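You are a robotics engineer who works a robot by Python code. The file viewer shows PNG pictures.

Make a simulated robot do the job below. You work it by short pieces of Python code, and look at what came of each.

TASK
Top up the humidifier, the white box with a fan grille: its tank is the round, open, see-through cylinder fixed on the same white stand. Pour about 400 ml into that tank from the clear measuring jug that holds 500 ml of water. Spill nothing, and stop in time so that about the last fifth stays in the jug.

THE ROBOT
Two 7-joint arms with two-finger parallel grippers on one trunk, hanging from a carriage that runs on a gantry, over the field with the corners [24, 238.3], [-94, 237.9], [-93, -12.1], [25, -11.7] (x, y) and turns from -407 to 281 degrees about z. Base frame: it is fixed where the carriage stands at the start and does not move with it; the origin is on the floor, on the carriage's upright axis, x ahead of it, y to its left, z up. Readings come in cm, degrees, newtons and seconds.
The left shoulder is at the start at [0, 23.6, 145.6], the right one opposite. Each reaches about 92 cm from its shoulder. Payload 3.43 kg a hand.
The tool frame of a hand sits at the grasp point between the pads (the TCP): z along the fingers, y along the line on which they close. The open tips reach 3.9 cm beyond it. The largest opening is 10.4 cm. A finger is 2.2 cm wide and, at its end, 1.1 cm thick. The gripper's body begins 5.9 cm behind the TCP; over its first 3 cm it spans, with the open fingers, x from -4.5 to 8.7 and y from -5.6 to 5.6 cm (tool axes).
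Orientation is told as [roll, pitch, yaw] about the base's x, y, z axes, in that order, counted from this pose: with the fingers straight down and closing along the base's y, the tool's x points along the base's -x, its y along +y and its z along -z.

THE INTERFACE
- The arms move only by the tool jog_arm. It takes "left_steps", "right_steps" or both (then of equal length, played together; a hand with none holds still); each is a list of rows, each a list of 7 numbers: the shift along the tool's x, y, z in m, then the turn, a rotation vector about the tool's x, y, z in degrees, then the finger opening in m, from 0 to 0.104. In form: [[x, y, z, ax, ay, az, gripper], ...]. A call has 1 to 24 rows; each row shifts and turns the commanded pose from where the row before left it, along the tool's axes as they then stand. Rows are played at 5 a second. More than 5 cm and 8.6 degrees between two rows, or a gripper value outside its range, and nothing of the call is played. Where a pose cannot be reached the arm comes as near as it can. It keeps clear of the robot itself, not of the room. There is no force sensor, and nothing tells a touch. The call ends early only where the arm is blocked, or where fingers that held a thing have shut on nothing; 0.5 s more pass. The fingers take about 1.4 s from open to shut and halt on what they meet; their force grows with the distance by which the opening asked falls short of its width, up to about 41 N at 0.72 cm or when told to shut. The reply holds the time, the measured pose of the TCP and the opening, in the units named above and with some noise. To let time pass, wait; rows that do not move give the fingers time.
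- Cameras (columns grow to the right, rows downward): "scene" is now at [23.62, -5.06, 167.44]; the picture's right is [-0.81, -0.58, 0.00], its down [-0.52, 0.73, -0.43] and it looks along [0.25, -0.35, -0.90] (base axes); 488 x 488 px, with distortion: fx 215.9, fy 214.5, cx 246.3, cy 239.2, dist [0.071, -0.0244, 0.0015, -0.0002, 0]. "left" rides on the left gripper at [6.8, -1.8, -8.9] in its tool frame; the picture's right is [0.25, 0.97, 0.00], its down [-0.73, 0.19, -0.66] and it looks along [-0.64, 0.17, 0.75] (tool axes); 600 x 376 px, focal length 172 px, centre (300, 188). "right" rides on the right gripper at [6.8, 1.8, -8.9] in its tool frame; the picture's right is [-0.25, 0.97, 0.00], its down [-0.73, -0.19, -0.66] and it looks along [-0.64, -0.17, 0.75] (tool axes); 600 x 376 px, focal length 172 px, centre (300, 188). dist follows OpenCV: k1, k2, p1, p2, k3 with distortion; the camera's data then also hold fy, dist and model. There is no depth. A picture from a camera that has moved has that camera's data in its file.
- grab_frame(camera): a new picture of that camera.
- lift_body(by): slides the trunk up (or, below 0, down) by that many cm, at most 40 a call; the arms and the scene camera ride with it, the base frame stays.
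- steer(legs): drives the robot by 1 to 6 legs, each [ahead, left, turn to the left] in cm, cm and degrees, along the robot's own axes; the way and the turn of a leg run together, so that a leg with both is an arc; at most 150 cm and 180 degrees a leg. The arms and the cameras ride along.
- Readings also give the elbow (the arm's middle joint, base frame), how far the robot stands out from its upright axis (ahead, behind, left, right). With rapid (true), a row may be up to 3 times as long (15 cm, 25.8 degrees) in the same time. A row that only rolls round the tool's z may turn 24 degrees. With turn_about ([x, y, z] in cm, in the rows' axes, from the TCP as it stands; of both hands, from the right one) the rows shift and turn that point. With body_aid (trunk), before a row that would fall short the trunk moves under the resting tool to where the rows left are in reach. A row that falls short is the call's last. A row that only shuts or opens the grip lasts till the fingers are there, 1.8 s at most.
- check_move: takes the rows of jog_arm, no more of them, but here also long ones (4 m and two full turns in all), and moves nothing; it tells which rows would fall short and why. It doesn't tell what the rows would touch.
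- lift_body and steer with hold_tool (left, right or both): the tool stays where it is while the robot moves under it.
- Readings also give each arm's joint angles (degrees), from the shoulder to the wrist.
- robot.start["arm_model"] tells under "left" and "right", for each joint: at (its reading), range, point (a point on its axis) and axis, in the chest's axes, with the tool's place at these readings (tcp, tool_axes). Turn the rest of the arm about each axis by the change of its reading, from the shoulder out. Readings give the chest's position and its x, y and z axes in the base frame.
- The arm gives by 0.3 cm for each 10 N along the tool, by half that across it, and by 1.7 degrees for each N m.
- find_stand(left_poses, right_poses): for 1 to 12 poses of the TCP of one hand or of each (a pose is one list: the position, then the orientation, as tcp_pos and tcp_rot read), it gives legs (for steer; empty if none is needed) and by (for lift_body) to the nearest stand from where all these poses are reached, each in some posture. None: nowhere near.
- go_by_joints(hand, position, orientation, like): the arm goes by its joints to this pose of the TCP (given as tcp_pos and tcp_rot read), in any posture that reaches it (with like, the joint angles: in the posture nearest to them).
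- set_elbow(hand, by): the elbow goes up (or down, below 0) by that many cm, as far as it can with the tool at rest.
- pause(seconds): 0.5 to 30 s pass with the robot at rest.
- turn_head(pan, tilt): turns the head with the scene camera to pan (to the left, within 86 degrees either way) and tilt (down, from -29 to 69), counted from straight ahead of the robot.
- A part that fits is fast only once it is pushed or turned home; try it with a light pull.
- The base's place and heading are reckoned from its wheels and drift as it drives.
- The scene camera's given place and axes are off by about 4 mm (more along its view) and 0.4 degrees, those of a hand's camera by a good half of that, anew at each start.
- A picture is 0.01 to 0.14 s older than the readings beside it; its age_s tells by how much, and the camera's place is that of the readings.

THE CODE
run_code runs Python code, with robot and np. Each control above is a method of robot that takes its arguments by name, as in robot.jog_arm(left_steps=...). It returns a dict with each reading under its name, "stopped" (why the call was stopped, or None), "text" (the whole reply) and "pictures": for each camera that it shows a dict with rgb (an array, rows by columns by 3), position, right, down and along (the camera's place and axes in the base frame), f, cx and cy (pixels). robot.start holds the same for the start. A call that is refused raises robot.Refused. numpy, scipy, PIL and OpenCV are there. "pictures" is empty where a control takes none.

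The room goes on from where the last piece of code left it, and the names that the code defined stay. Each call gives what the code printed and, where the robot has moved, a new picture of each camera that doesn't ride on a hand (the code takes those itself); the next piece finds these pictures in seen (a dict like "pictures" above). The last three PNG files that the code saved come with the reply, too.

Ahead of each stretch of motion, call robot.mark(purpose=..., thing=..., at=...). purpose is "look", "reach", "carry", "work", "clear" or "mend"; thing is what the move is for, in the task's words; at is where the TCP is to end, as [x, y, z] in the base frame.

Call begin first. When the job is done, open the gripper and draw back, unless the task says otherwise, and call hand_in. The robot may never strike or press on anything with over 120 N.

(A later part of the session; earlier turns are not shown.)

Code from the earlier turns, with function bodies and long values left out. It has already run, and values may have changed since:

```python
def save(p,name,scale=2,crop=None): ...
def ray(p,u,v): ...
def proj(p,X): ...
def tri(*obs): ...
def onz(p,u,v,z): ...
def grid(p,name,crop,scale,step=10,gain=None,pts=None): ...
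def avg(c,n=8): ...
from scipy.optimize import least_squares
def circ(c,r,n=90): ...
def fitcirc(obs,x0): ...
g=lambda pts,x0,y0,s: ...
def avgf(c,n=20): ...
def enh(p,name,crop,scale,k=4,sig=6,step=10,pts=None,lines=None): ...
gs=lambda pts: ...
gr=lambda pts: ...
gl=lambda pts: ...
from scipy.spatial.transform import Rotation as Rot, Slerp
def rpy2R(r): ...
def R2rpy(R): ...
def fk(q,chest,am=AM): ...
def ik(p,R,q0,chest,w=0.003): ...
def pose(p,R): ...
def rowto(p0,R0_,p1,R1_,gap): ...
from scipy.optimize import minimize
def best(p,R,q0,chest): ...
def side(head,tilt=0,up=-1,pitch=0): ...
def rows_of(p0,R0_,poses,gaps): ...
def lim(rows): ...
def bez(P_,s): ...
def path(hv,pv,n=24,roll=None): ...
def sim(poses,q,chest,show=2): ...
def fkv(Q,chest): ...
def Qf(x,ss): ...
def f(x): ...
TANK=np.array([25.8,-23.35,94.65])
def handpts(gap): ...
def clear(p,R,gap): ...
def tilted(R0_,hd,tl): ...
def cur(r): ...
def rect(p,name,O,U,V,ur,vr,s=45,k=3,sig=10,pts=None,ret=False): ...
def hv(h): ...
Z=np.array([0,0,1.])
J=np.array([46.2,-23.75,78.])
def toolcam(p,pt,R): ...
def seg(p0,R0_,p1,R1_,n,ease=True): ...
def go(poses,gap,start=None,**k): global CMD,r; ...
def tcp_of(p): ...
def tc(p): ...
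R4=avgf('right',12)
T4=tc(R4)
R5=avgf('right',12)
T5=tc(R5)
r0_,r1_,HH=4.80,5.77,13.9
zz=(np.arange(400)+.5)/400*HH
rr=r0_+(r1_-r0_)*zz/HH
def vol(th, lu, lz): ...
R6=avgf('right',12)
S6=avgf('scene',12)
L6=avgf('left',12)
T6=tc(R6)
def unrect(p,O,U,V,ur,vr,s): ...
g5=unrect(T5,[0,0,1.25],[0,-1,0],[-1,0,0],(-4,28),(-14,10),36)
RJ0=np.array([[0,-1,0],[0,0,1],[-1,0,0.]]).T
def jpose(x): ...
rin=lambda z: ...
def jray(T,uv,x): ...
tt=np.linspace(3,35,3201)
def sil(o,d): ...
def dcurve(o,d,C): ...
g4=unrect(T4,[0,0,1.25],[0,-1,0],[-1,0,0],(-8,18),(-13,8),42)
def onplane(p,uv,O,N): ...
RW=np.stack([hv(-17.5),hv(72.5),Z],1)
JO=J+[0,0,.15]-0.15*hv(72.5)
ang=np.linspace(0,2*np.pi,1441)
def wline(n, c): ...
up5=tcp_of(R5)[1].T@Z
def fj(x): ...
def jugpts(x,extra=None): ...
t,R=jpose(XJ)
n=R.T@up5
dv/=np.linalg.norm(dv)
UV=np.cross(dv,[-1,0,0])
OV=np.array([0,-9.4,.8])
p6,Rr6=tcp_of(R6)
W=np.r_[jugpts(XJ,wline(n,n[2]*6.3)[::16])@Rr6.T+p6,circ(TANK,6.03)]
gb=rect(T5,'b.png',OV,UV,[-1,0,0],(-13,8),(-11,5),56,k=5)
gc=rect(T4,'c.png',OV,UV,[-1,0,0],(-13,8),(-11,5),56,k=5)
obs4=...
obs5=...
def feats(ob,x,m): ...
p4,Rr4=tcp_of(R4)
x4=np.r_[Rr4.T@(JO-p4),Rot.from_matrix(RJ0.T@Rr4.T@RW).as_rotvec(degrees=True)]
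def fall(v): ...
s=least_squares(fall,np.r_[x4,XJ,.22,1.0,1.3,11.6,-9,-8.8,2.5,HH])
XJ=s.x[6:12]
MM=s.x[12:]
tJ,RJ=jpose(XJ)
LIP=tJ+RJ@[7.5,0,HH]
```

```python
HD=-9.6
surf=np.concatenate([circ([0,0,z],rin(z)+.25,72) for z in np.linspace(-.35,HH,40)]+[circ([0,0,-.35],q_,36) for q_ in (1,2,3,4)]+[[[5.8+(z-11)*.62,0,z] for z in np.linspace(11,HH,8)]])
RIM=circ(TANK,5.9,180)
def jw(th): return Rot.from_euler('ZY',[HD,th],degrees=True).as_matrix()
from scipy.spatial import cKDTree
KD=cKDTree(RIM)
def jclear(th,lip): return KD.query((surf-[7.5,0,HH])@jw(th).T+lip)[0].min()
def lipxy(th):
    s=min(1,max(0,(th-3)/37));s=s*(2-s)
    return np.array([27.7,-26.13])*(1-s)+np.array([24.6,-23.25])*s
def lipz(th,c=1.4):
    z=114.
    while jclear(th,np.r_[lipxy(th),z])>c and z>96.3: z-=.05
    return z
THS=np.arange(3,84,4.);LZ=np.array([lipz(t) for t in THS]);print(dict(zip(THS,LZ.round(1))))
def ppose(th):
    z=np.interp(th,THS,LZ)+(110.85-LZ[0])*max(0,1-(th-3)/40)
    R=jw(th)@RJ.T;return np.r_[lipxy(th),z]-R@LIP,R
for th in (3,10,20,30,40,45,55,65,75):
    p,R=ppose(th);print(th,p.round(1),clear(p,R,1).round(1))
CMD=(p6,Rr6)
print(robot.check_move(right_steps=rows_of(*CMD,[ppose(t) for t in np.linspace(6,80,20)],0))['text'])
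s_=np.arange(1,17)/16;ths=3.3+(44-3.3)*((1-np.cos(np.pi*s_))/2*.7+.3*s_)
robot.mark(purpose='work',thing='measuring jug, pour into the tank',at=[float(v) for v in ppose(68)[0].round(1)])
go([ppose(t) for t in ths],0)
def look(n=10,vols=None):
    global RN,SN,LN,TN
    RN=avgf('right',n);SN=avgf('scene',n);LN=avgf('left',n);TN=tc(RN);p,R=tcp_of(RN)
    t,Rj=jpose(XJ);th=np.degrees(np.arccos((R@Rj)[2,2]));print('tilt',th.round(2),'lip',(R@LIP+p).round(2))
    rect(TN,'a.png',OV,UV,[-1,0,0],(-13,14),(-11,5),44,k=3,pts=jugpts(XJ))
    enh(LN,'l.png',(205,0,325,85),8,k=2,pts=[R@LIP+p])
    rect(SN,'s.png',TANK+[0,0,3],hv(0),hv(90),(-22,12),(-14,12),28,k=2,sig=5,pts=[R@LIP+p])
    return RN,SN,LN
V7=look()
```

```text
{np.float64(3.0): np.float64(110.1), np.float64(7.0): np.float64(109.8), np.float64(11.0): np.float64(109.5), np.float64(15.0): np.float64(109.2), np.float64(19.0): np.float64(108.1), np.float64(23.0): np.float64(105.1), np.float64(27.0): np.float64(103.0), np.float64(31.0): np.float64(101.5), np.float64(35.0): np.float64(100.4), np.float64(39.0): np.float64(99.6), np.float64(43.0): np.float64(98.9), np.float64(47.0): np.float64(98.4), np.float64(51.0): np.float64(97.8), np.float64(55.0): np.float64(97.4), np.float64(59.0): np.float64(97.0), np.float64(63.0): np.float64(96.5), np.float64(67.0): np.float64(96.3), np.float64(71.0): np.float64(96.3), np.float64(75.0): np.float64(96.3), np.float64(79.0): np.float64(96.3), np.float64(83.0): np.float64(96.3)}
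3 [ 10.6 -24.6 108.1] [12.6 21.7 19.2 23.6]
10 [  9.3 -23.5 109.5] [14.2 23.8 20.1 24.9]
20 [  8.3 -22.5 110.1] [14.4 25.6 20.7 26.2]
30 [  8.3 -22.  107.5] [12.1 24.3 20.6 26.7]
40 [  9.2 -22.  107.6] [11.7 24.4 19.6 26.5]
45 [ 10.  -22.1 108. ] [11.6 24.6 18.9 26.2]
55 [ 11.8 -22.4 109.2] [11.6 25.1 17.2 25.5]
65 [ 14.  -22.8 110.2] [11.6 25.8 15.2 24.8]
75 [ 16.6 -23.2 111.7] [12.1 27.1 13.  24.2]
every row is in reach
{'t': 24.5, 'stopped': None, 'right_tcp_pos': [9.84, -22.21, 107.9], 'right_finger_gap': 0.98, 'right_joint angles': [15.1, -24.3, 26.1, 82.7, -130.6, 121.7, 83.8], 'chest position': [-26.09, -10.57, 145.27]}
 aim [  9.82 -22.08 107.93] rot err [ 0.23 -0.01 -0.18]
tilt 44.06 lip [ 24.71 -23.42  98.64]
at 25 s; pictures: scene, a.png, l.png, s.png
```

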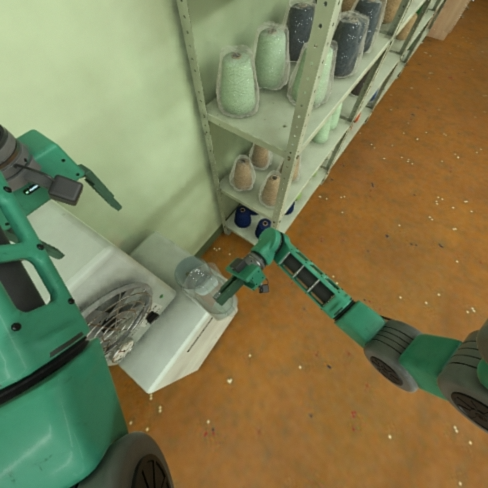

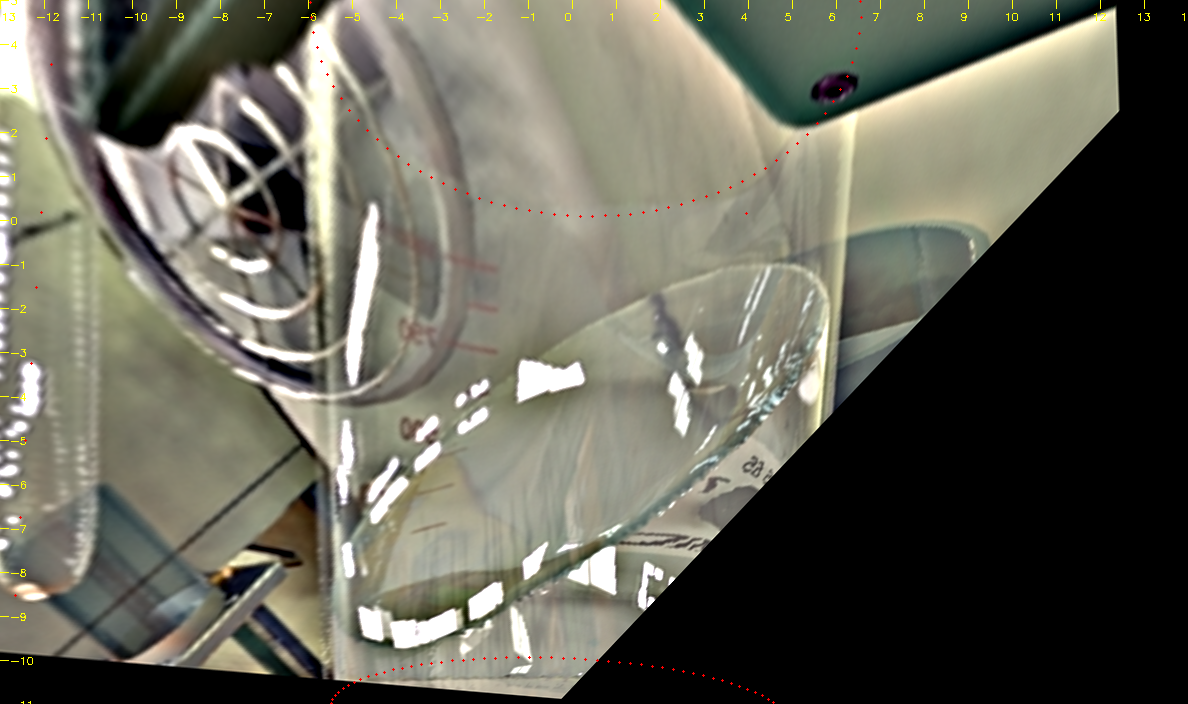

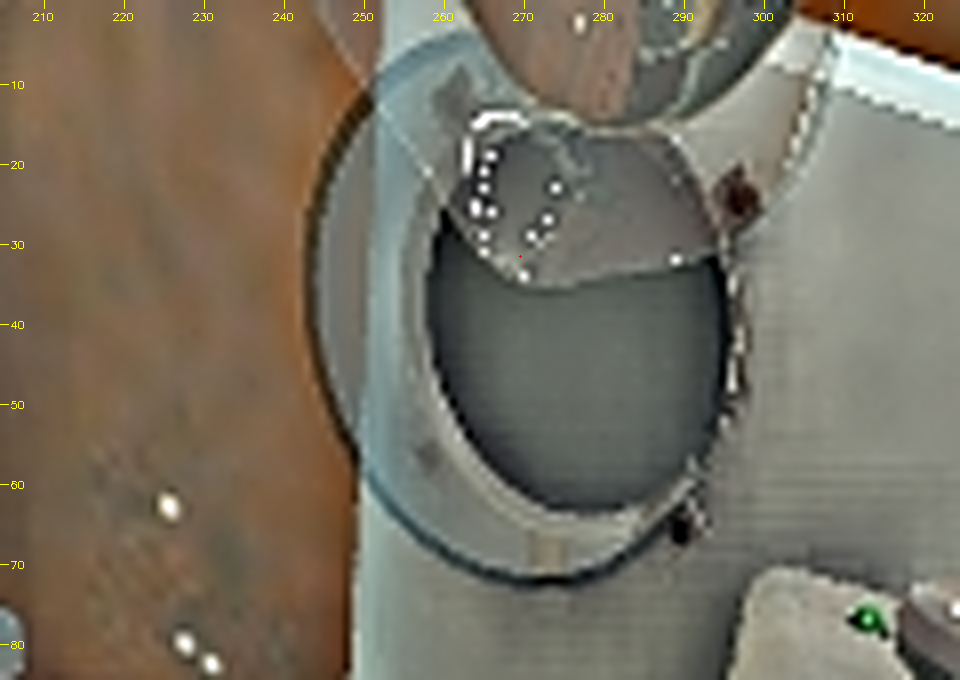

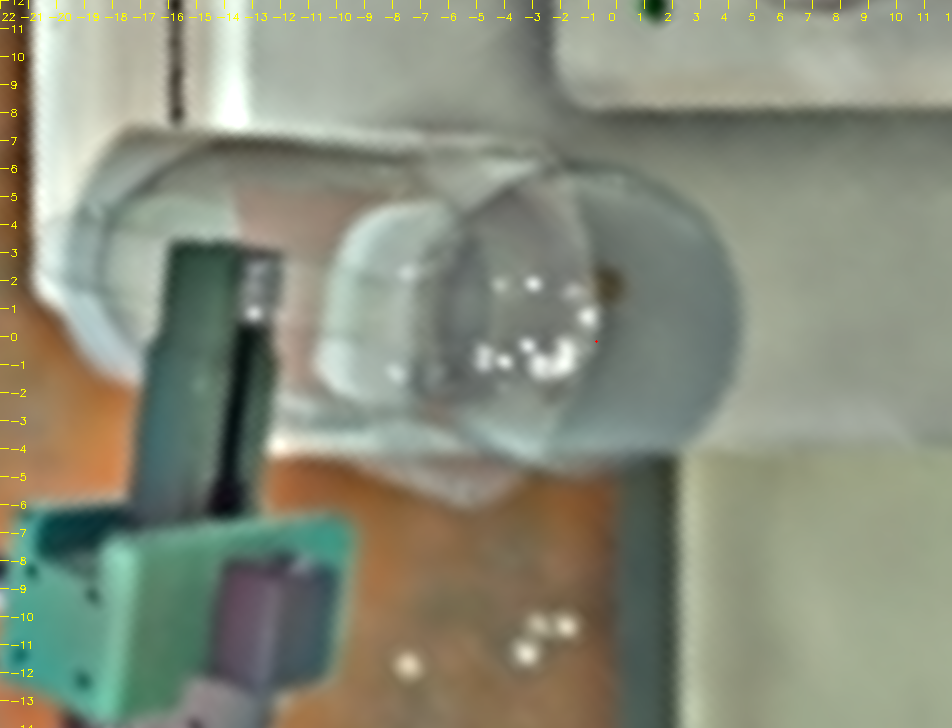

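```python
def volp(n,c):
    h=np.hypot(n[0],n[1]);a=np.clip((n[2]*zz-c)/h/rr,-1,1)
    return float((rr**2*(np.arccos(a)-a*np.sqrt(1-a*a))).sum()*HH/400)
def fitwater(Rp,px,x=None,free=False):
    x=XJ if x is None else x
    T=tc(Rp);n0=(tcp_of(Rp)[1]@jpose(x)[1]).T@Z
    rays=[jray(T,uv,x) for uv in px]
    def nn(v): return Rot.from_rotvec(np.radians([v[1],v[2],0])).apply(n0) if free else n0
    def f(v):
        W=wline(nn(v),v[0]);return [dcurve(o,d,W) for o,d in rays] if len(W) else [9]*len(rays)
    c0=min(np.arange(-5,7,.1),key=lambda c:np.sum(np.square(f([c,0,0]))))
    s=minimize(lambda v:np.sum(np.square(f(v))),[c0,0.3,0.3],method='Nelder-Mead')
    print('vol',round(volp(nn(s.x),s.x[0])),s.x.round(2),np.round(f(s.x),2));return nn(s.x),s.x[0]
gN=lambda P_:unrect(TN,OV,UV,[-1,0,0],(-13,14),(-11,5),44)(P_)
px=gN([(400,648),(480,620),(550,577),(620,537),(700,468),(770,407),(815,345),(828,305),(800,268),(750,265),(660,292),(580,335)])
fitwater(RN,px);fitwater(RN,px,free=True)
ths=np.r_[45.5,47,48.3,np.linspace(49.2,61,20)]
go([ppose(t) for t in ths],0)
V8=look();save(RN,'r.png')
```

```text
vol 503 [4.43 0.31 0.29] [0.07 0.13 0.23 0.16 0.21 0.07 0.01 0.   0.2  0.22 0.17 0.15]
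vol 501 [ 4.51 -1.    1.16] [0.11 0.04 0.08 0.03 0.11 0.02 0.01 0.   0.09 0.03 0.05 0.04]
{'t': 30.2, 'stopped': None, 'right_tcp_pos': [13.11, -22.41, 109.88], 'right_finger_gap': 0.98, 'right_joint angles': [14.3, -20.6, 28.7, 78.9, -128.6, 119.8, 104.3], 'chest position': [-26.09, -10.57, 145.27]}
 aim [ 13.1  -22.64 109.81] rot err [-0.08  0.16 -0.17]
tilt 60.76 lip [ 24.71 -23.19  96.9 ]
at 40 s; pictures: scene, l.png, s.png, r.png
```

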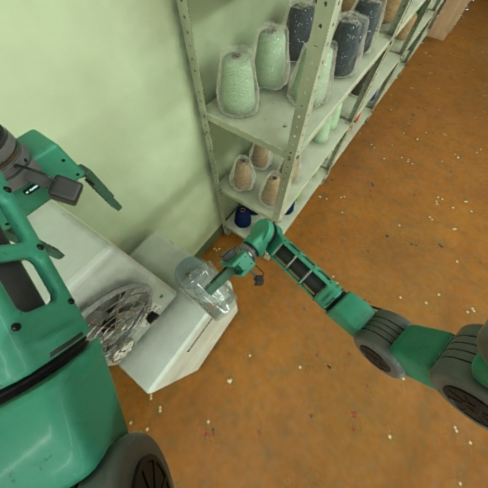

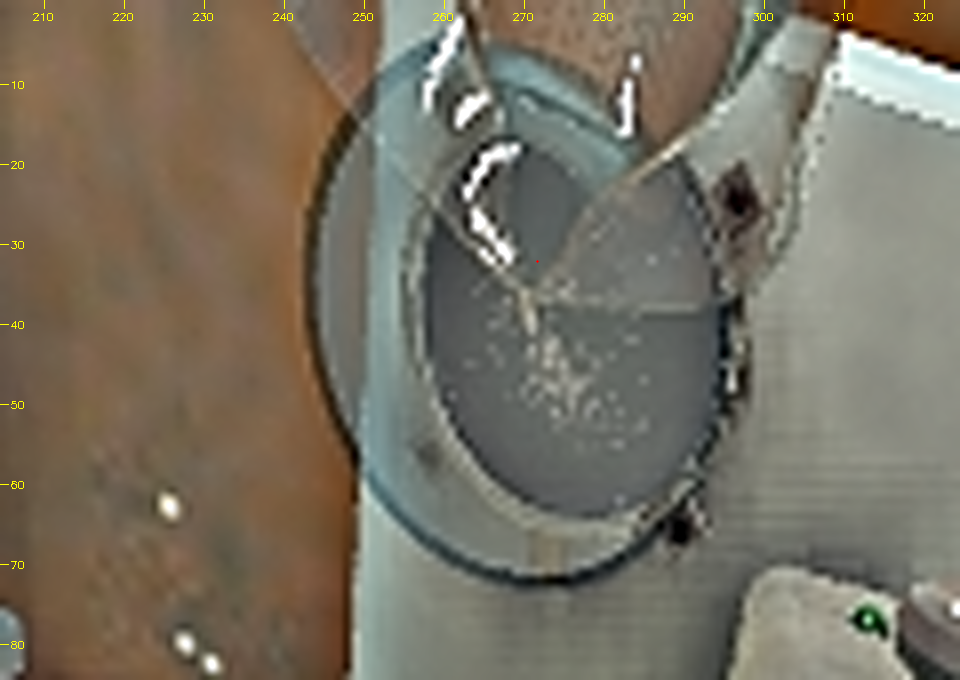

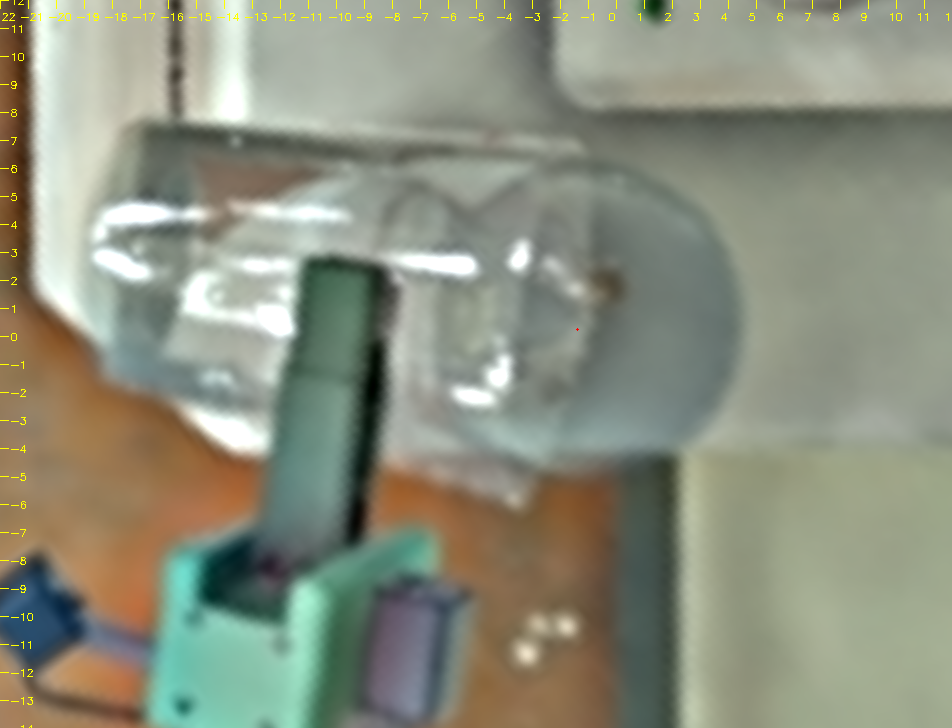

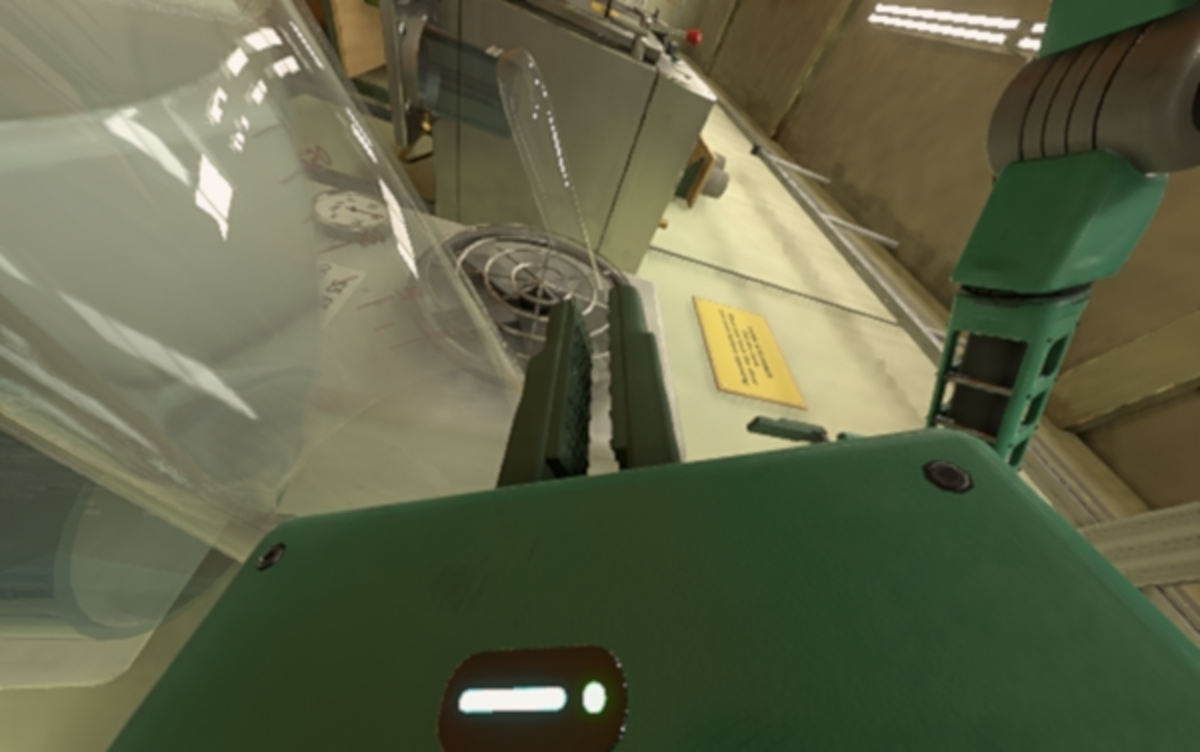

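```python
V8=look(2)
enh(RN,'r.png',(0,0,280,350),4,k=4,sig=8,step=20)
rect(TN,'a.png',OV,UV,[-1,0,0],(-13,14),(-11,5),44,k=5)
```

```text
tilt 60.74 lip [ 24.69 -23.18  96.93]
at 45 s; pictures: s.png, r.png, a.png
```

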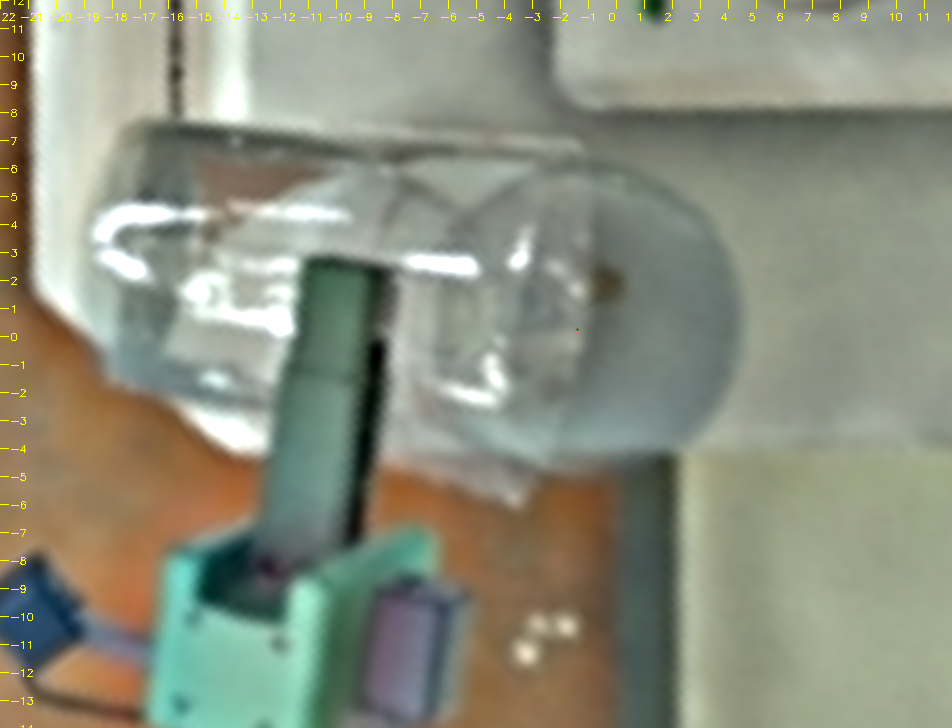

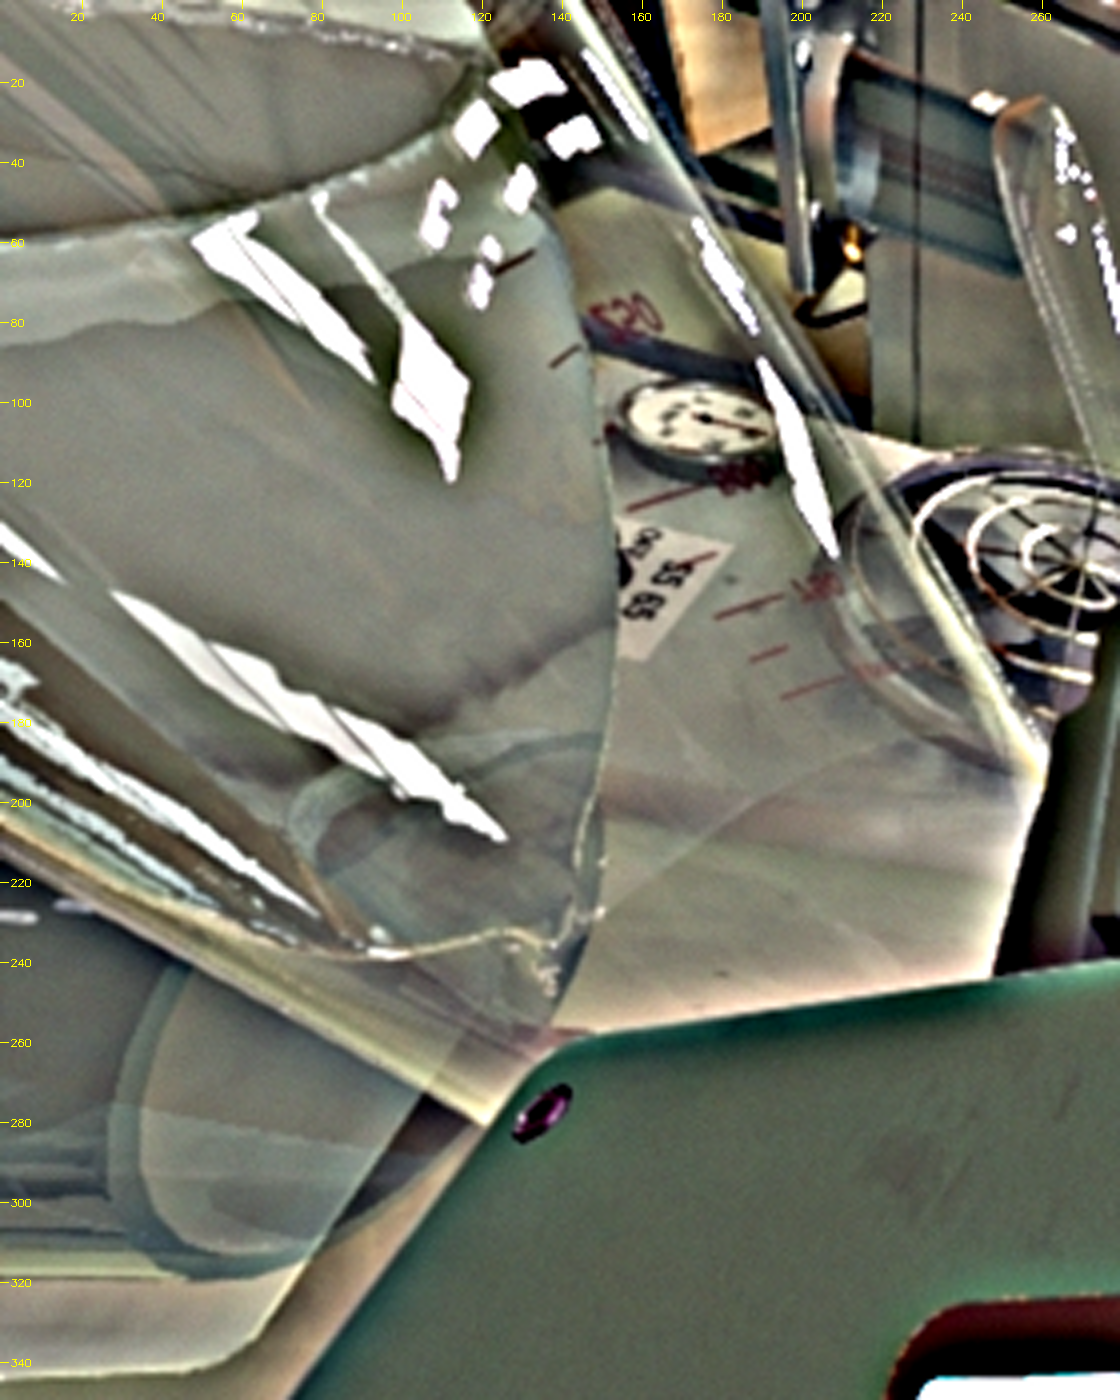

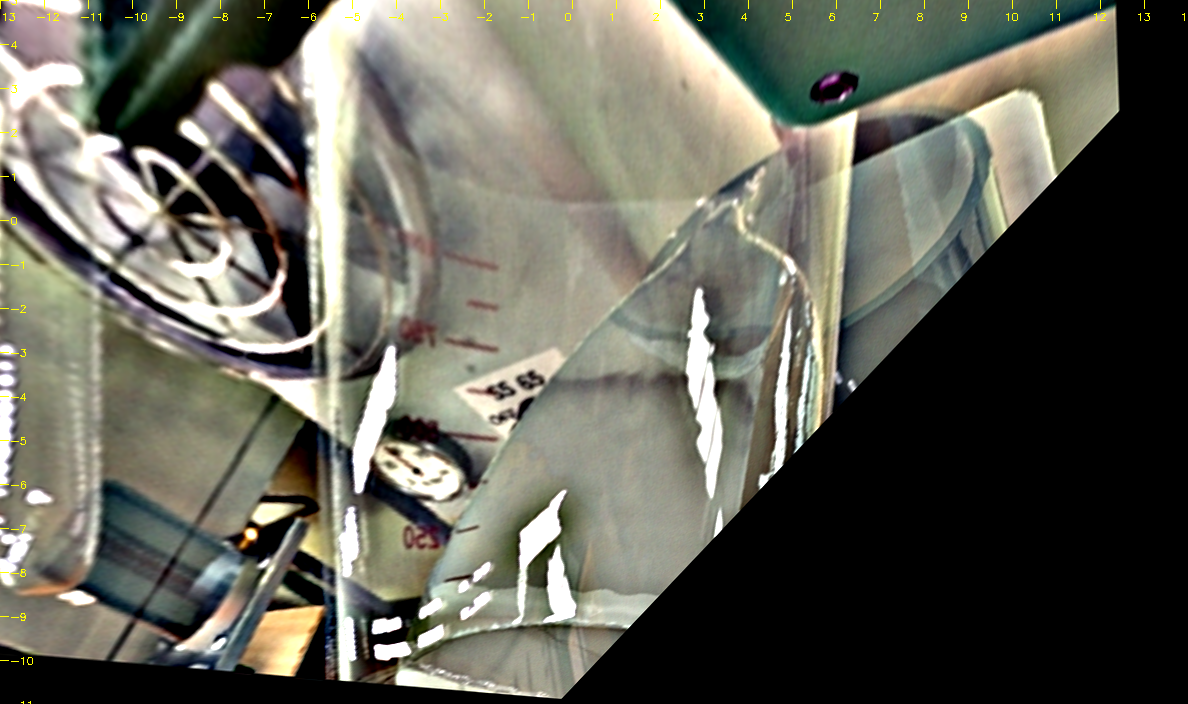

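```python
px8=g([(560,245),(585,330),(605,430),(616,540),(615,650),(603,760),(330,955),(250,938),(180,915),(480,62),(400,45),(300,25),(230,12)],0,0,4)
n8,c8=fitwater(RN,px8);n8,c8=fitwater(RN,px8,free=True)
enh(LN,'l.png',(205,0,325,85),8,k=2)
rect(TN,'a.png',OV,UV,[-1,0,0],(-13,8),(-11,5),56,k=3,pts=jugpts(XJ,wline(n8,c8)[::12]))
rect(TN,'b.png',OV,UV,[-1,0,0],(-13,8),(-11,5),56,k=0)
```

```text
vol 276 [1.17 0.3  0.31] [0.1  0.16 0.17 0.11 0.   0.04 0.09 0.04 0.01 0.2  0.22 0.19 0.18]
vol 264 [ 1.    3.63 -0.6 ] [0.1  0.15 0.13 0.05 0.08 0.11 0.05 0.07 0.08 0.18 0.18 0.14 0.13]
at 45 s; pictures: l.png, a.png, b.png
```

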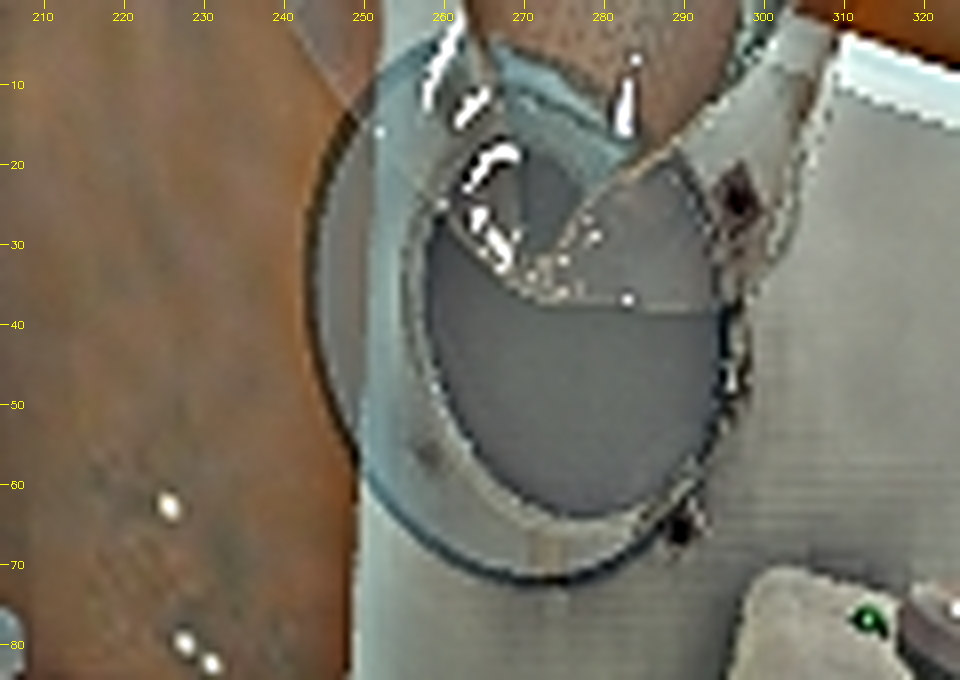

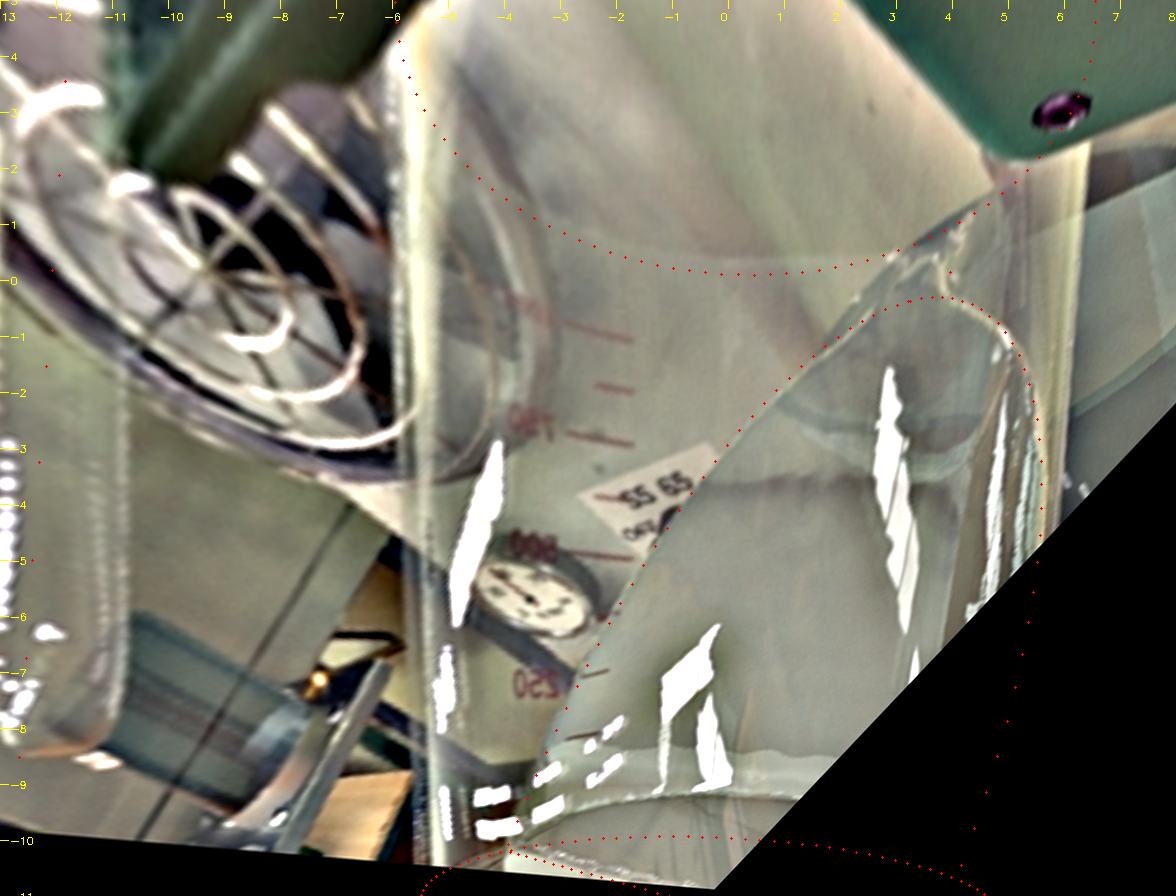

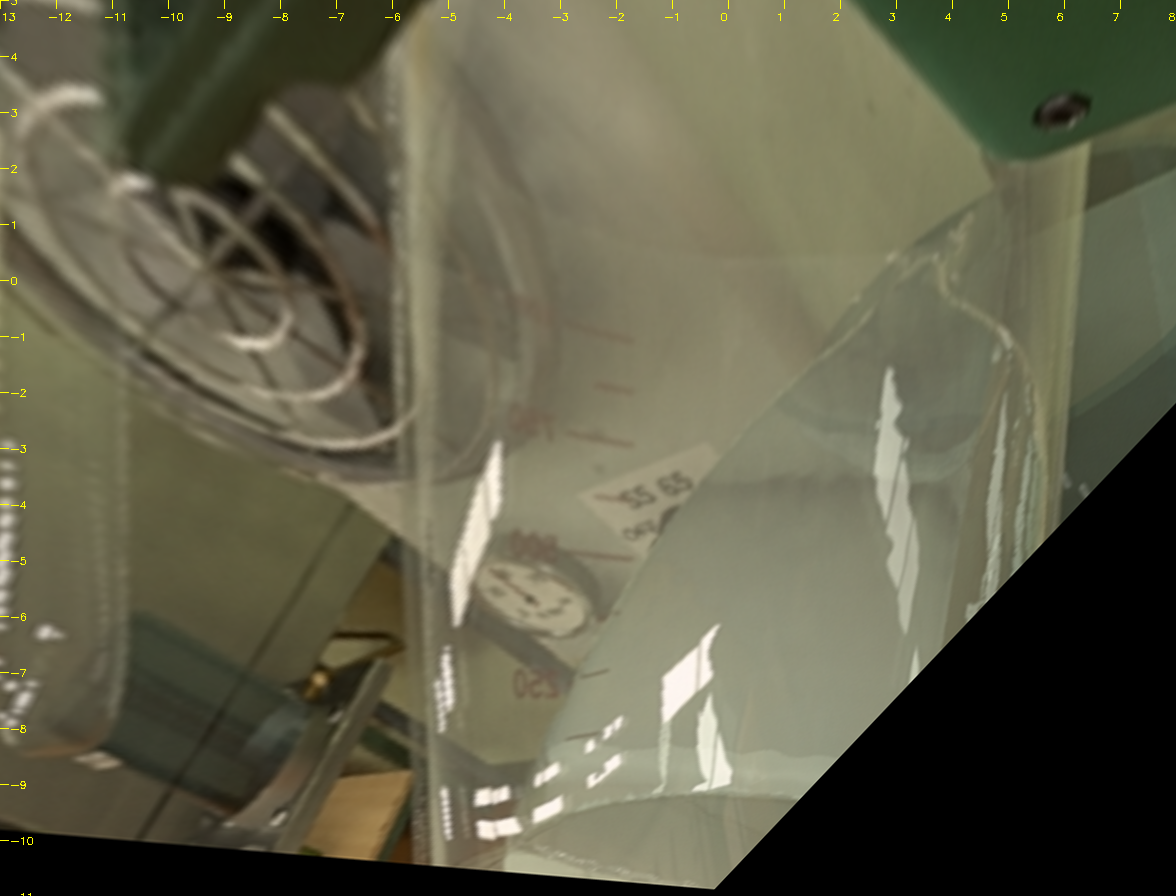

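```python
R8,S8,L8=V8;T8=TN
gq=unrect(T8,OV,UV,[-1,0,0],(-13,8),(-11,5),56)
obs8=dict(T=T8,sil=gq([(388,100),(395,400),(407,700),(413,860),(1091,145),(1061,520)]),mk=gq([(634,341),(566,322)]),he=gq([(126,250),(128,620)]),hb=gq([(50,755)]),rim=gq([(560,226),(660,254),(860,260)]))
def fitpose(ob):
    ga_=lambda x:jpose(x)[0]+jpose(x)[1]@[-9.4,0,10.3]
    s=least_squares(lambda x:np.r_[feats(ob,x,MM),(ga_(x)-ga_(XJ))*.3],XJ);print(s.x.round(2),np.abs(s.fun).max().round(2));return s.x
XJ8=fitpose(obs8)
n8f,c8f=fitwater(R8,px8,XJ8,free=True);n8,c8=fitwater(R8,px8,XJ8);fitwater(R8,px8[:9],XJ8)
th8=np.degrees(np.arccos(n8[2]));print(th8,n8)
# scale marks: heights in the jug frame against the model's volumes
def onwall(o,d,off=.2):
    X=o+tt[:,None]*d;e=np.hypot(X[:,0],X[:,1])-rin(X[:,2])-off;i=np.where((e[:-1]<0)&(e[1:]>=0))[0][-1];return X[i]
for ml,uv in zip((1000,875,750,500,250),gq([(634,341),(634,391),(634,443),(634,558),(535,685)])):
    X=onwall(*jray(T8,uv,XJ8));print(ml,X.round(2),round(np.pi*X[2]*(r0_**2+r0_*rin(X[2])+rin(X[2])**2)/3))
for lz in (13.9,14.5,15):
    lu=(n8[2]*lz-c8)/np.hypot(*n8[:2]);print(lz,round(lu,2),[(t,round(vol(t,lu,lz))) for t in (th8.round(1),66,68,69,70,71,72)])
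```

```text
[10.63 -9.11  0.79  0.17  2.39 -3.33] 0.08
vol 267 [ 1.15  3.48 -0.03] [0.05 0.1  0.09 0.03 0.07 0.06 0.04 0.03 0.04 0.17 0.12 0.08 0.06]
vol 279 [1.25 0.31 0.29] [0.09 0.14 0.14 0.08 0.03 0.06 0.14 0.08 0.03 0.16 0.13 0.1  0.1 ]
vol 282 [1.28 0.31 0.29] [0.07 0.12 0.12 0.05 0.06 0.1  0.16 0.09 0.04]
60.11158485020979 [-0.8669943  -0.00236442  0.49831245]
1000 [ 2.06  5.44 11.72] 1001
875 [ 2.04  5.34 10.46] 878
750 [2.03 5.26 9.17] 756
500 [1.99 5.06 6.36] 504
250 [-0.53  5.2   3.28] 249
13.9 6.54 [(np.float64(60.1), 279), (66, 169), (68, 136), (69, 121), (70, 107), (71, 93), (72, 80)]
14.5 6.89 [(np.float64(60.1), 279), (66, 162), (68, 128), (69, 112), (70, 97), (71, 83), (72, 69)]
15 7.17 [(np.float64(60.1), 279), (66, 156), (68, 121), (69, 105), (70, 89), (71, 75), (72, 62)]
at 45 s; pictures: none, as the robot has not moved
```

```python
go([ppose(t) for t in np.linspace(61,70.2,13)[1:]],0)
r=robot.pause(seconds=6)
V9=look(1)
enh(LN,'l.png',(205,0,325,85),8,k=2)
R9=avgf('right',2);T9=tc(R9)
n9=(tcp_of(R9)[1]@jpose(XJ8)[1]).T@Z
from scipy.optimize import brentq
cV=lambda n,V:brentq(lambda c:volp(n,c)-V,-6,8)
rect(T9,'a.png',OV,UV,[-1,0,0],(-13,8),(-11,5),56,k=4,pts=jugpts(XJ8,wline(n9,cV(n9,100))[::14]))
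rect(T9,'b.png',OV,UV,[-1,0,0],(-13,8),(-11,5),56,k=0)
```

```text
{'t': 47.8, 'stopped': None, 'right_tcp_pos': [15.39, -22.67, 111.05], 'right_finger_gap': 0.98, 'right_joint angles': [14.1, -17.6, 30.0, 75.7, -127.1, 118.3, 115.5], 'chest position': [-26.08, -10.57, 145.27]}
 aim [ 15.31 -23.01 110.99] rot err [-0.07 -0.01 -0.18]
tilt 70.1 lip [ 24.64 -23.21  96.12]
at 57 s; pictures: scene, l.png, a.png, b.png
```

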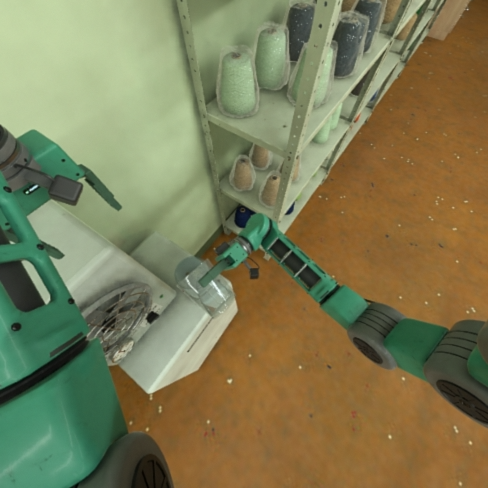

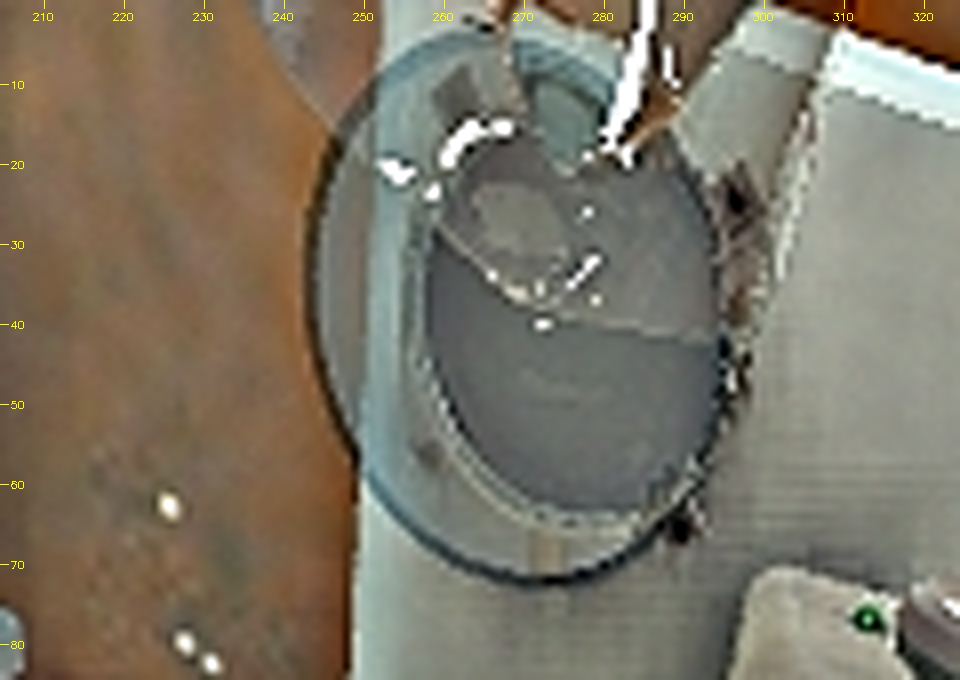

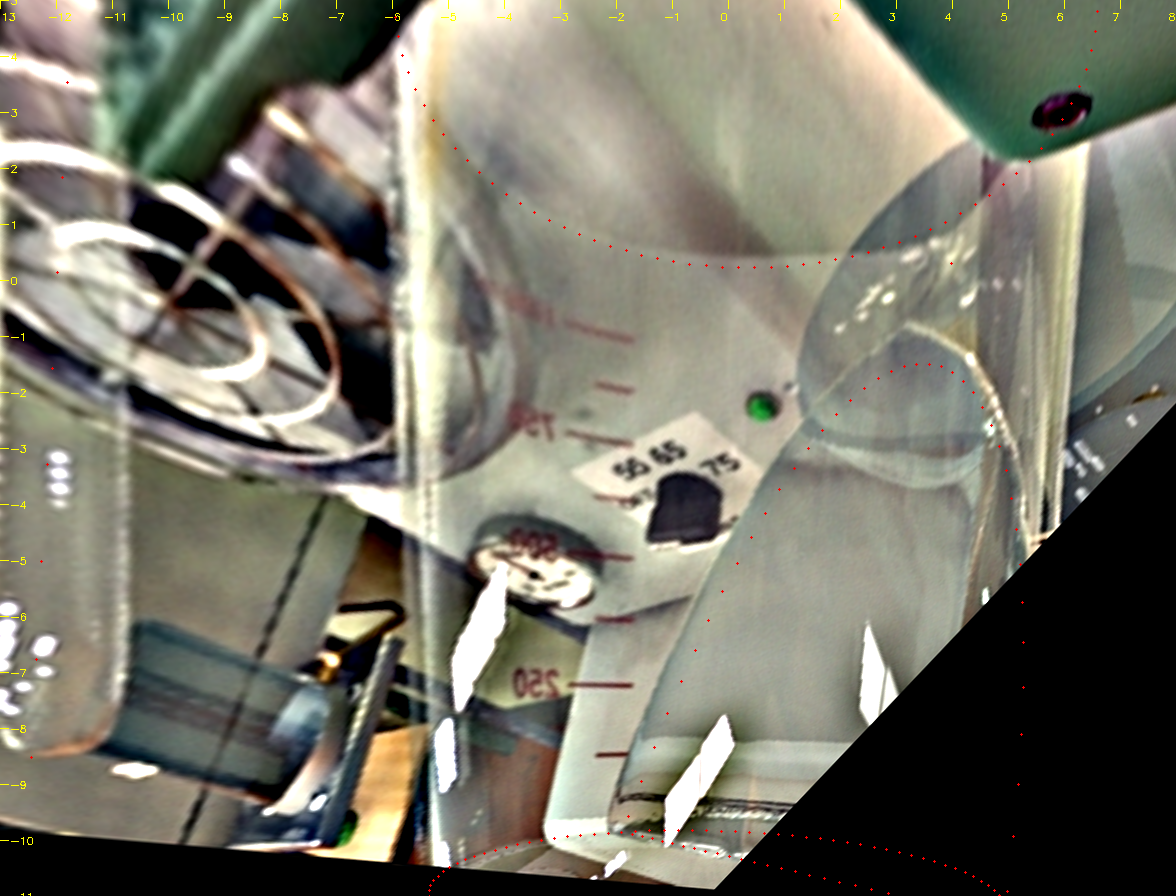

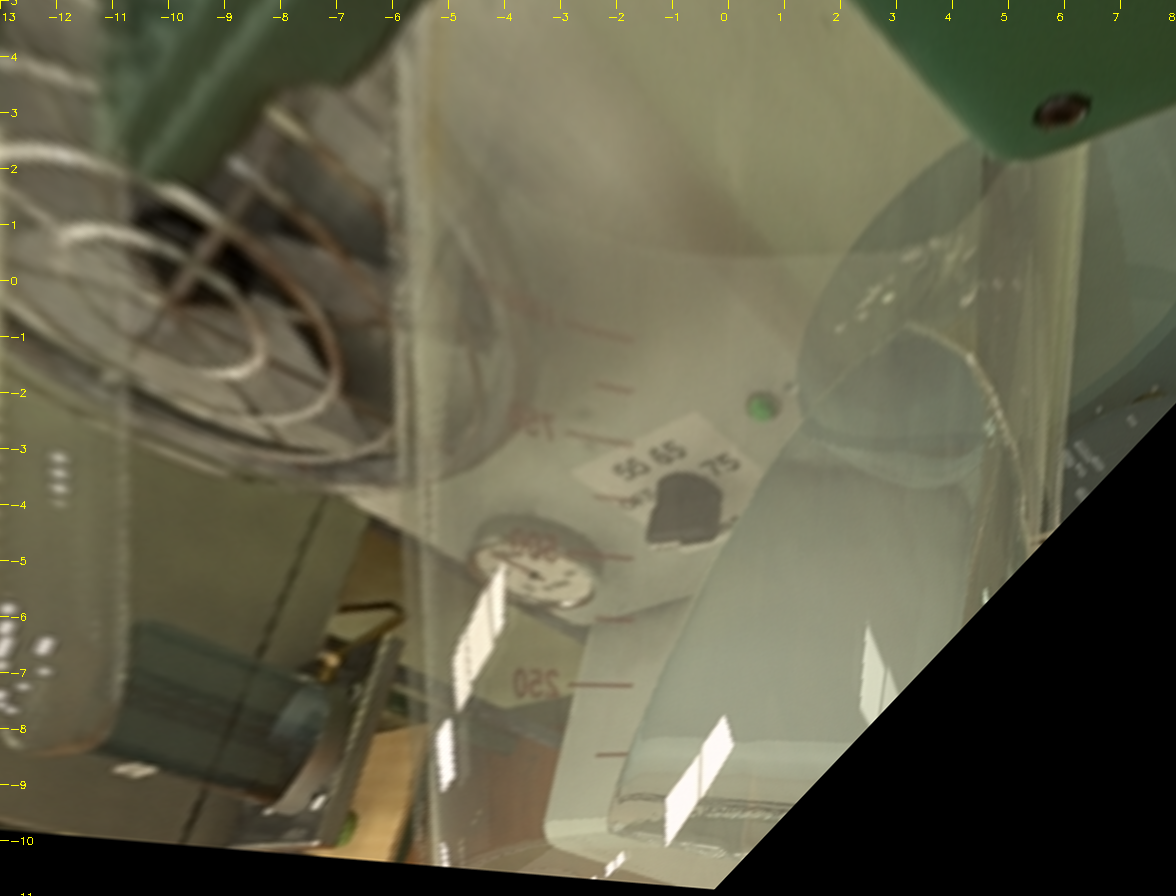

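```python
gq9=unrect(T9,OV,UV,[-1,0,0],(-13,8),(-11,5),56)
px9=gq9([(618,790),(634,735),(662,670),(694,595),(745,505),(800,425),(850,368),(975,358),(1000,425),(1024,500),(720,853)])
XJ9=XJ8+np.array([-.02,-.02,0,0,-.1,0])
a,b=fitwater(R9,px9,XJ9);print(np.degrees(np.arccos(a[2])),a);fitwater(R9,px9,XJ9,free=True);fitwater(R9,px9[:7],XJ9);fitwater(R9,px9[7:],XJ9)
R10=avgf('right',6);T10=tc(R10);S10=avgf('scene',6);L10=avgf('left',6)
rect(T10,'a.png',OV,UV,[-1,0,0],(-4,12),(-11,3),70,k=4,pts=jugpts(XJ9,wline(n9,cV(n9,100))[::14]))
p10,Rr10=tcp_of(R10);Wp=jugpts(XJ9,wline(n9,cV(n9,100))[::14])[191:]@Rr10.T+p10
rect(S10,'s.png',[18,-22,Wp[0,2]],hv(0),hv(90),(-12,14),(-10,10),40,k=3,sig=5,pts=Wp)
enh(L10,'l.png',(225,0,325,75),10,k=2,pts=Wp)
```

```text
vol 125 [-1.12  0.3   0.3 ] [0.13 0.22 0.17 0.19 0.07 0.05 0.11 0.17 0.2  0.01 0.08]
69.38051125515926 [-9.35939787e-01  1.85573815e-04  3.52160022e-01]
vol 126 [-1.03  3.72  0.82] [0.05 0.05 0.03 0.06 0.02 0.06 0.02 0.05 0.09 0.06 0.11]
vol 129 [-1.08  0.31  0.3 ] [0.09 0.18 0.12 0.14 0.01 0.12 0.2 ]
vol 116 [-1.22  0.3   0.29] [0.03 0.09 0.07 0.05]
at 66 s; pictures: a.png, s.png, l.png
```

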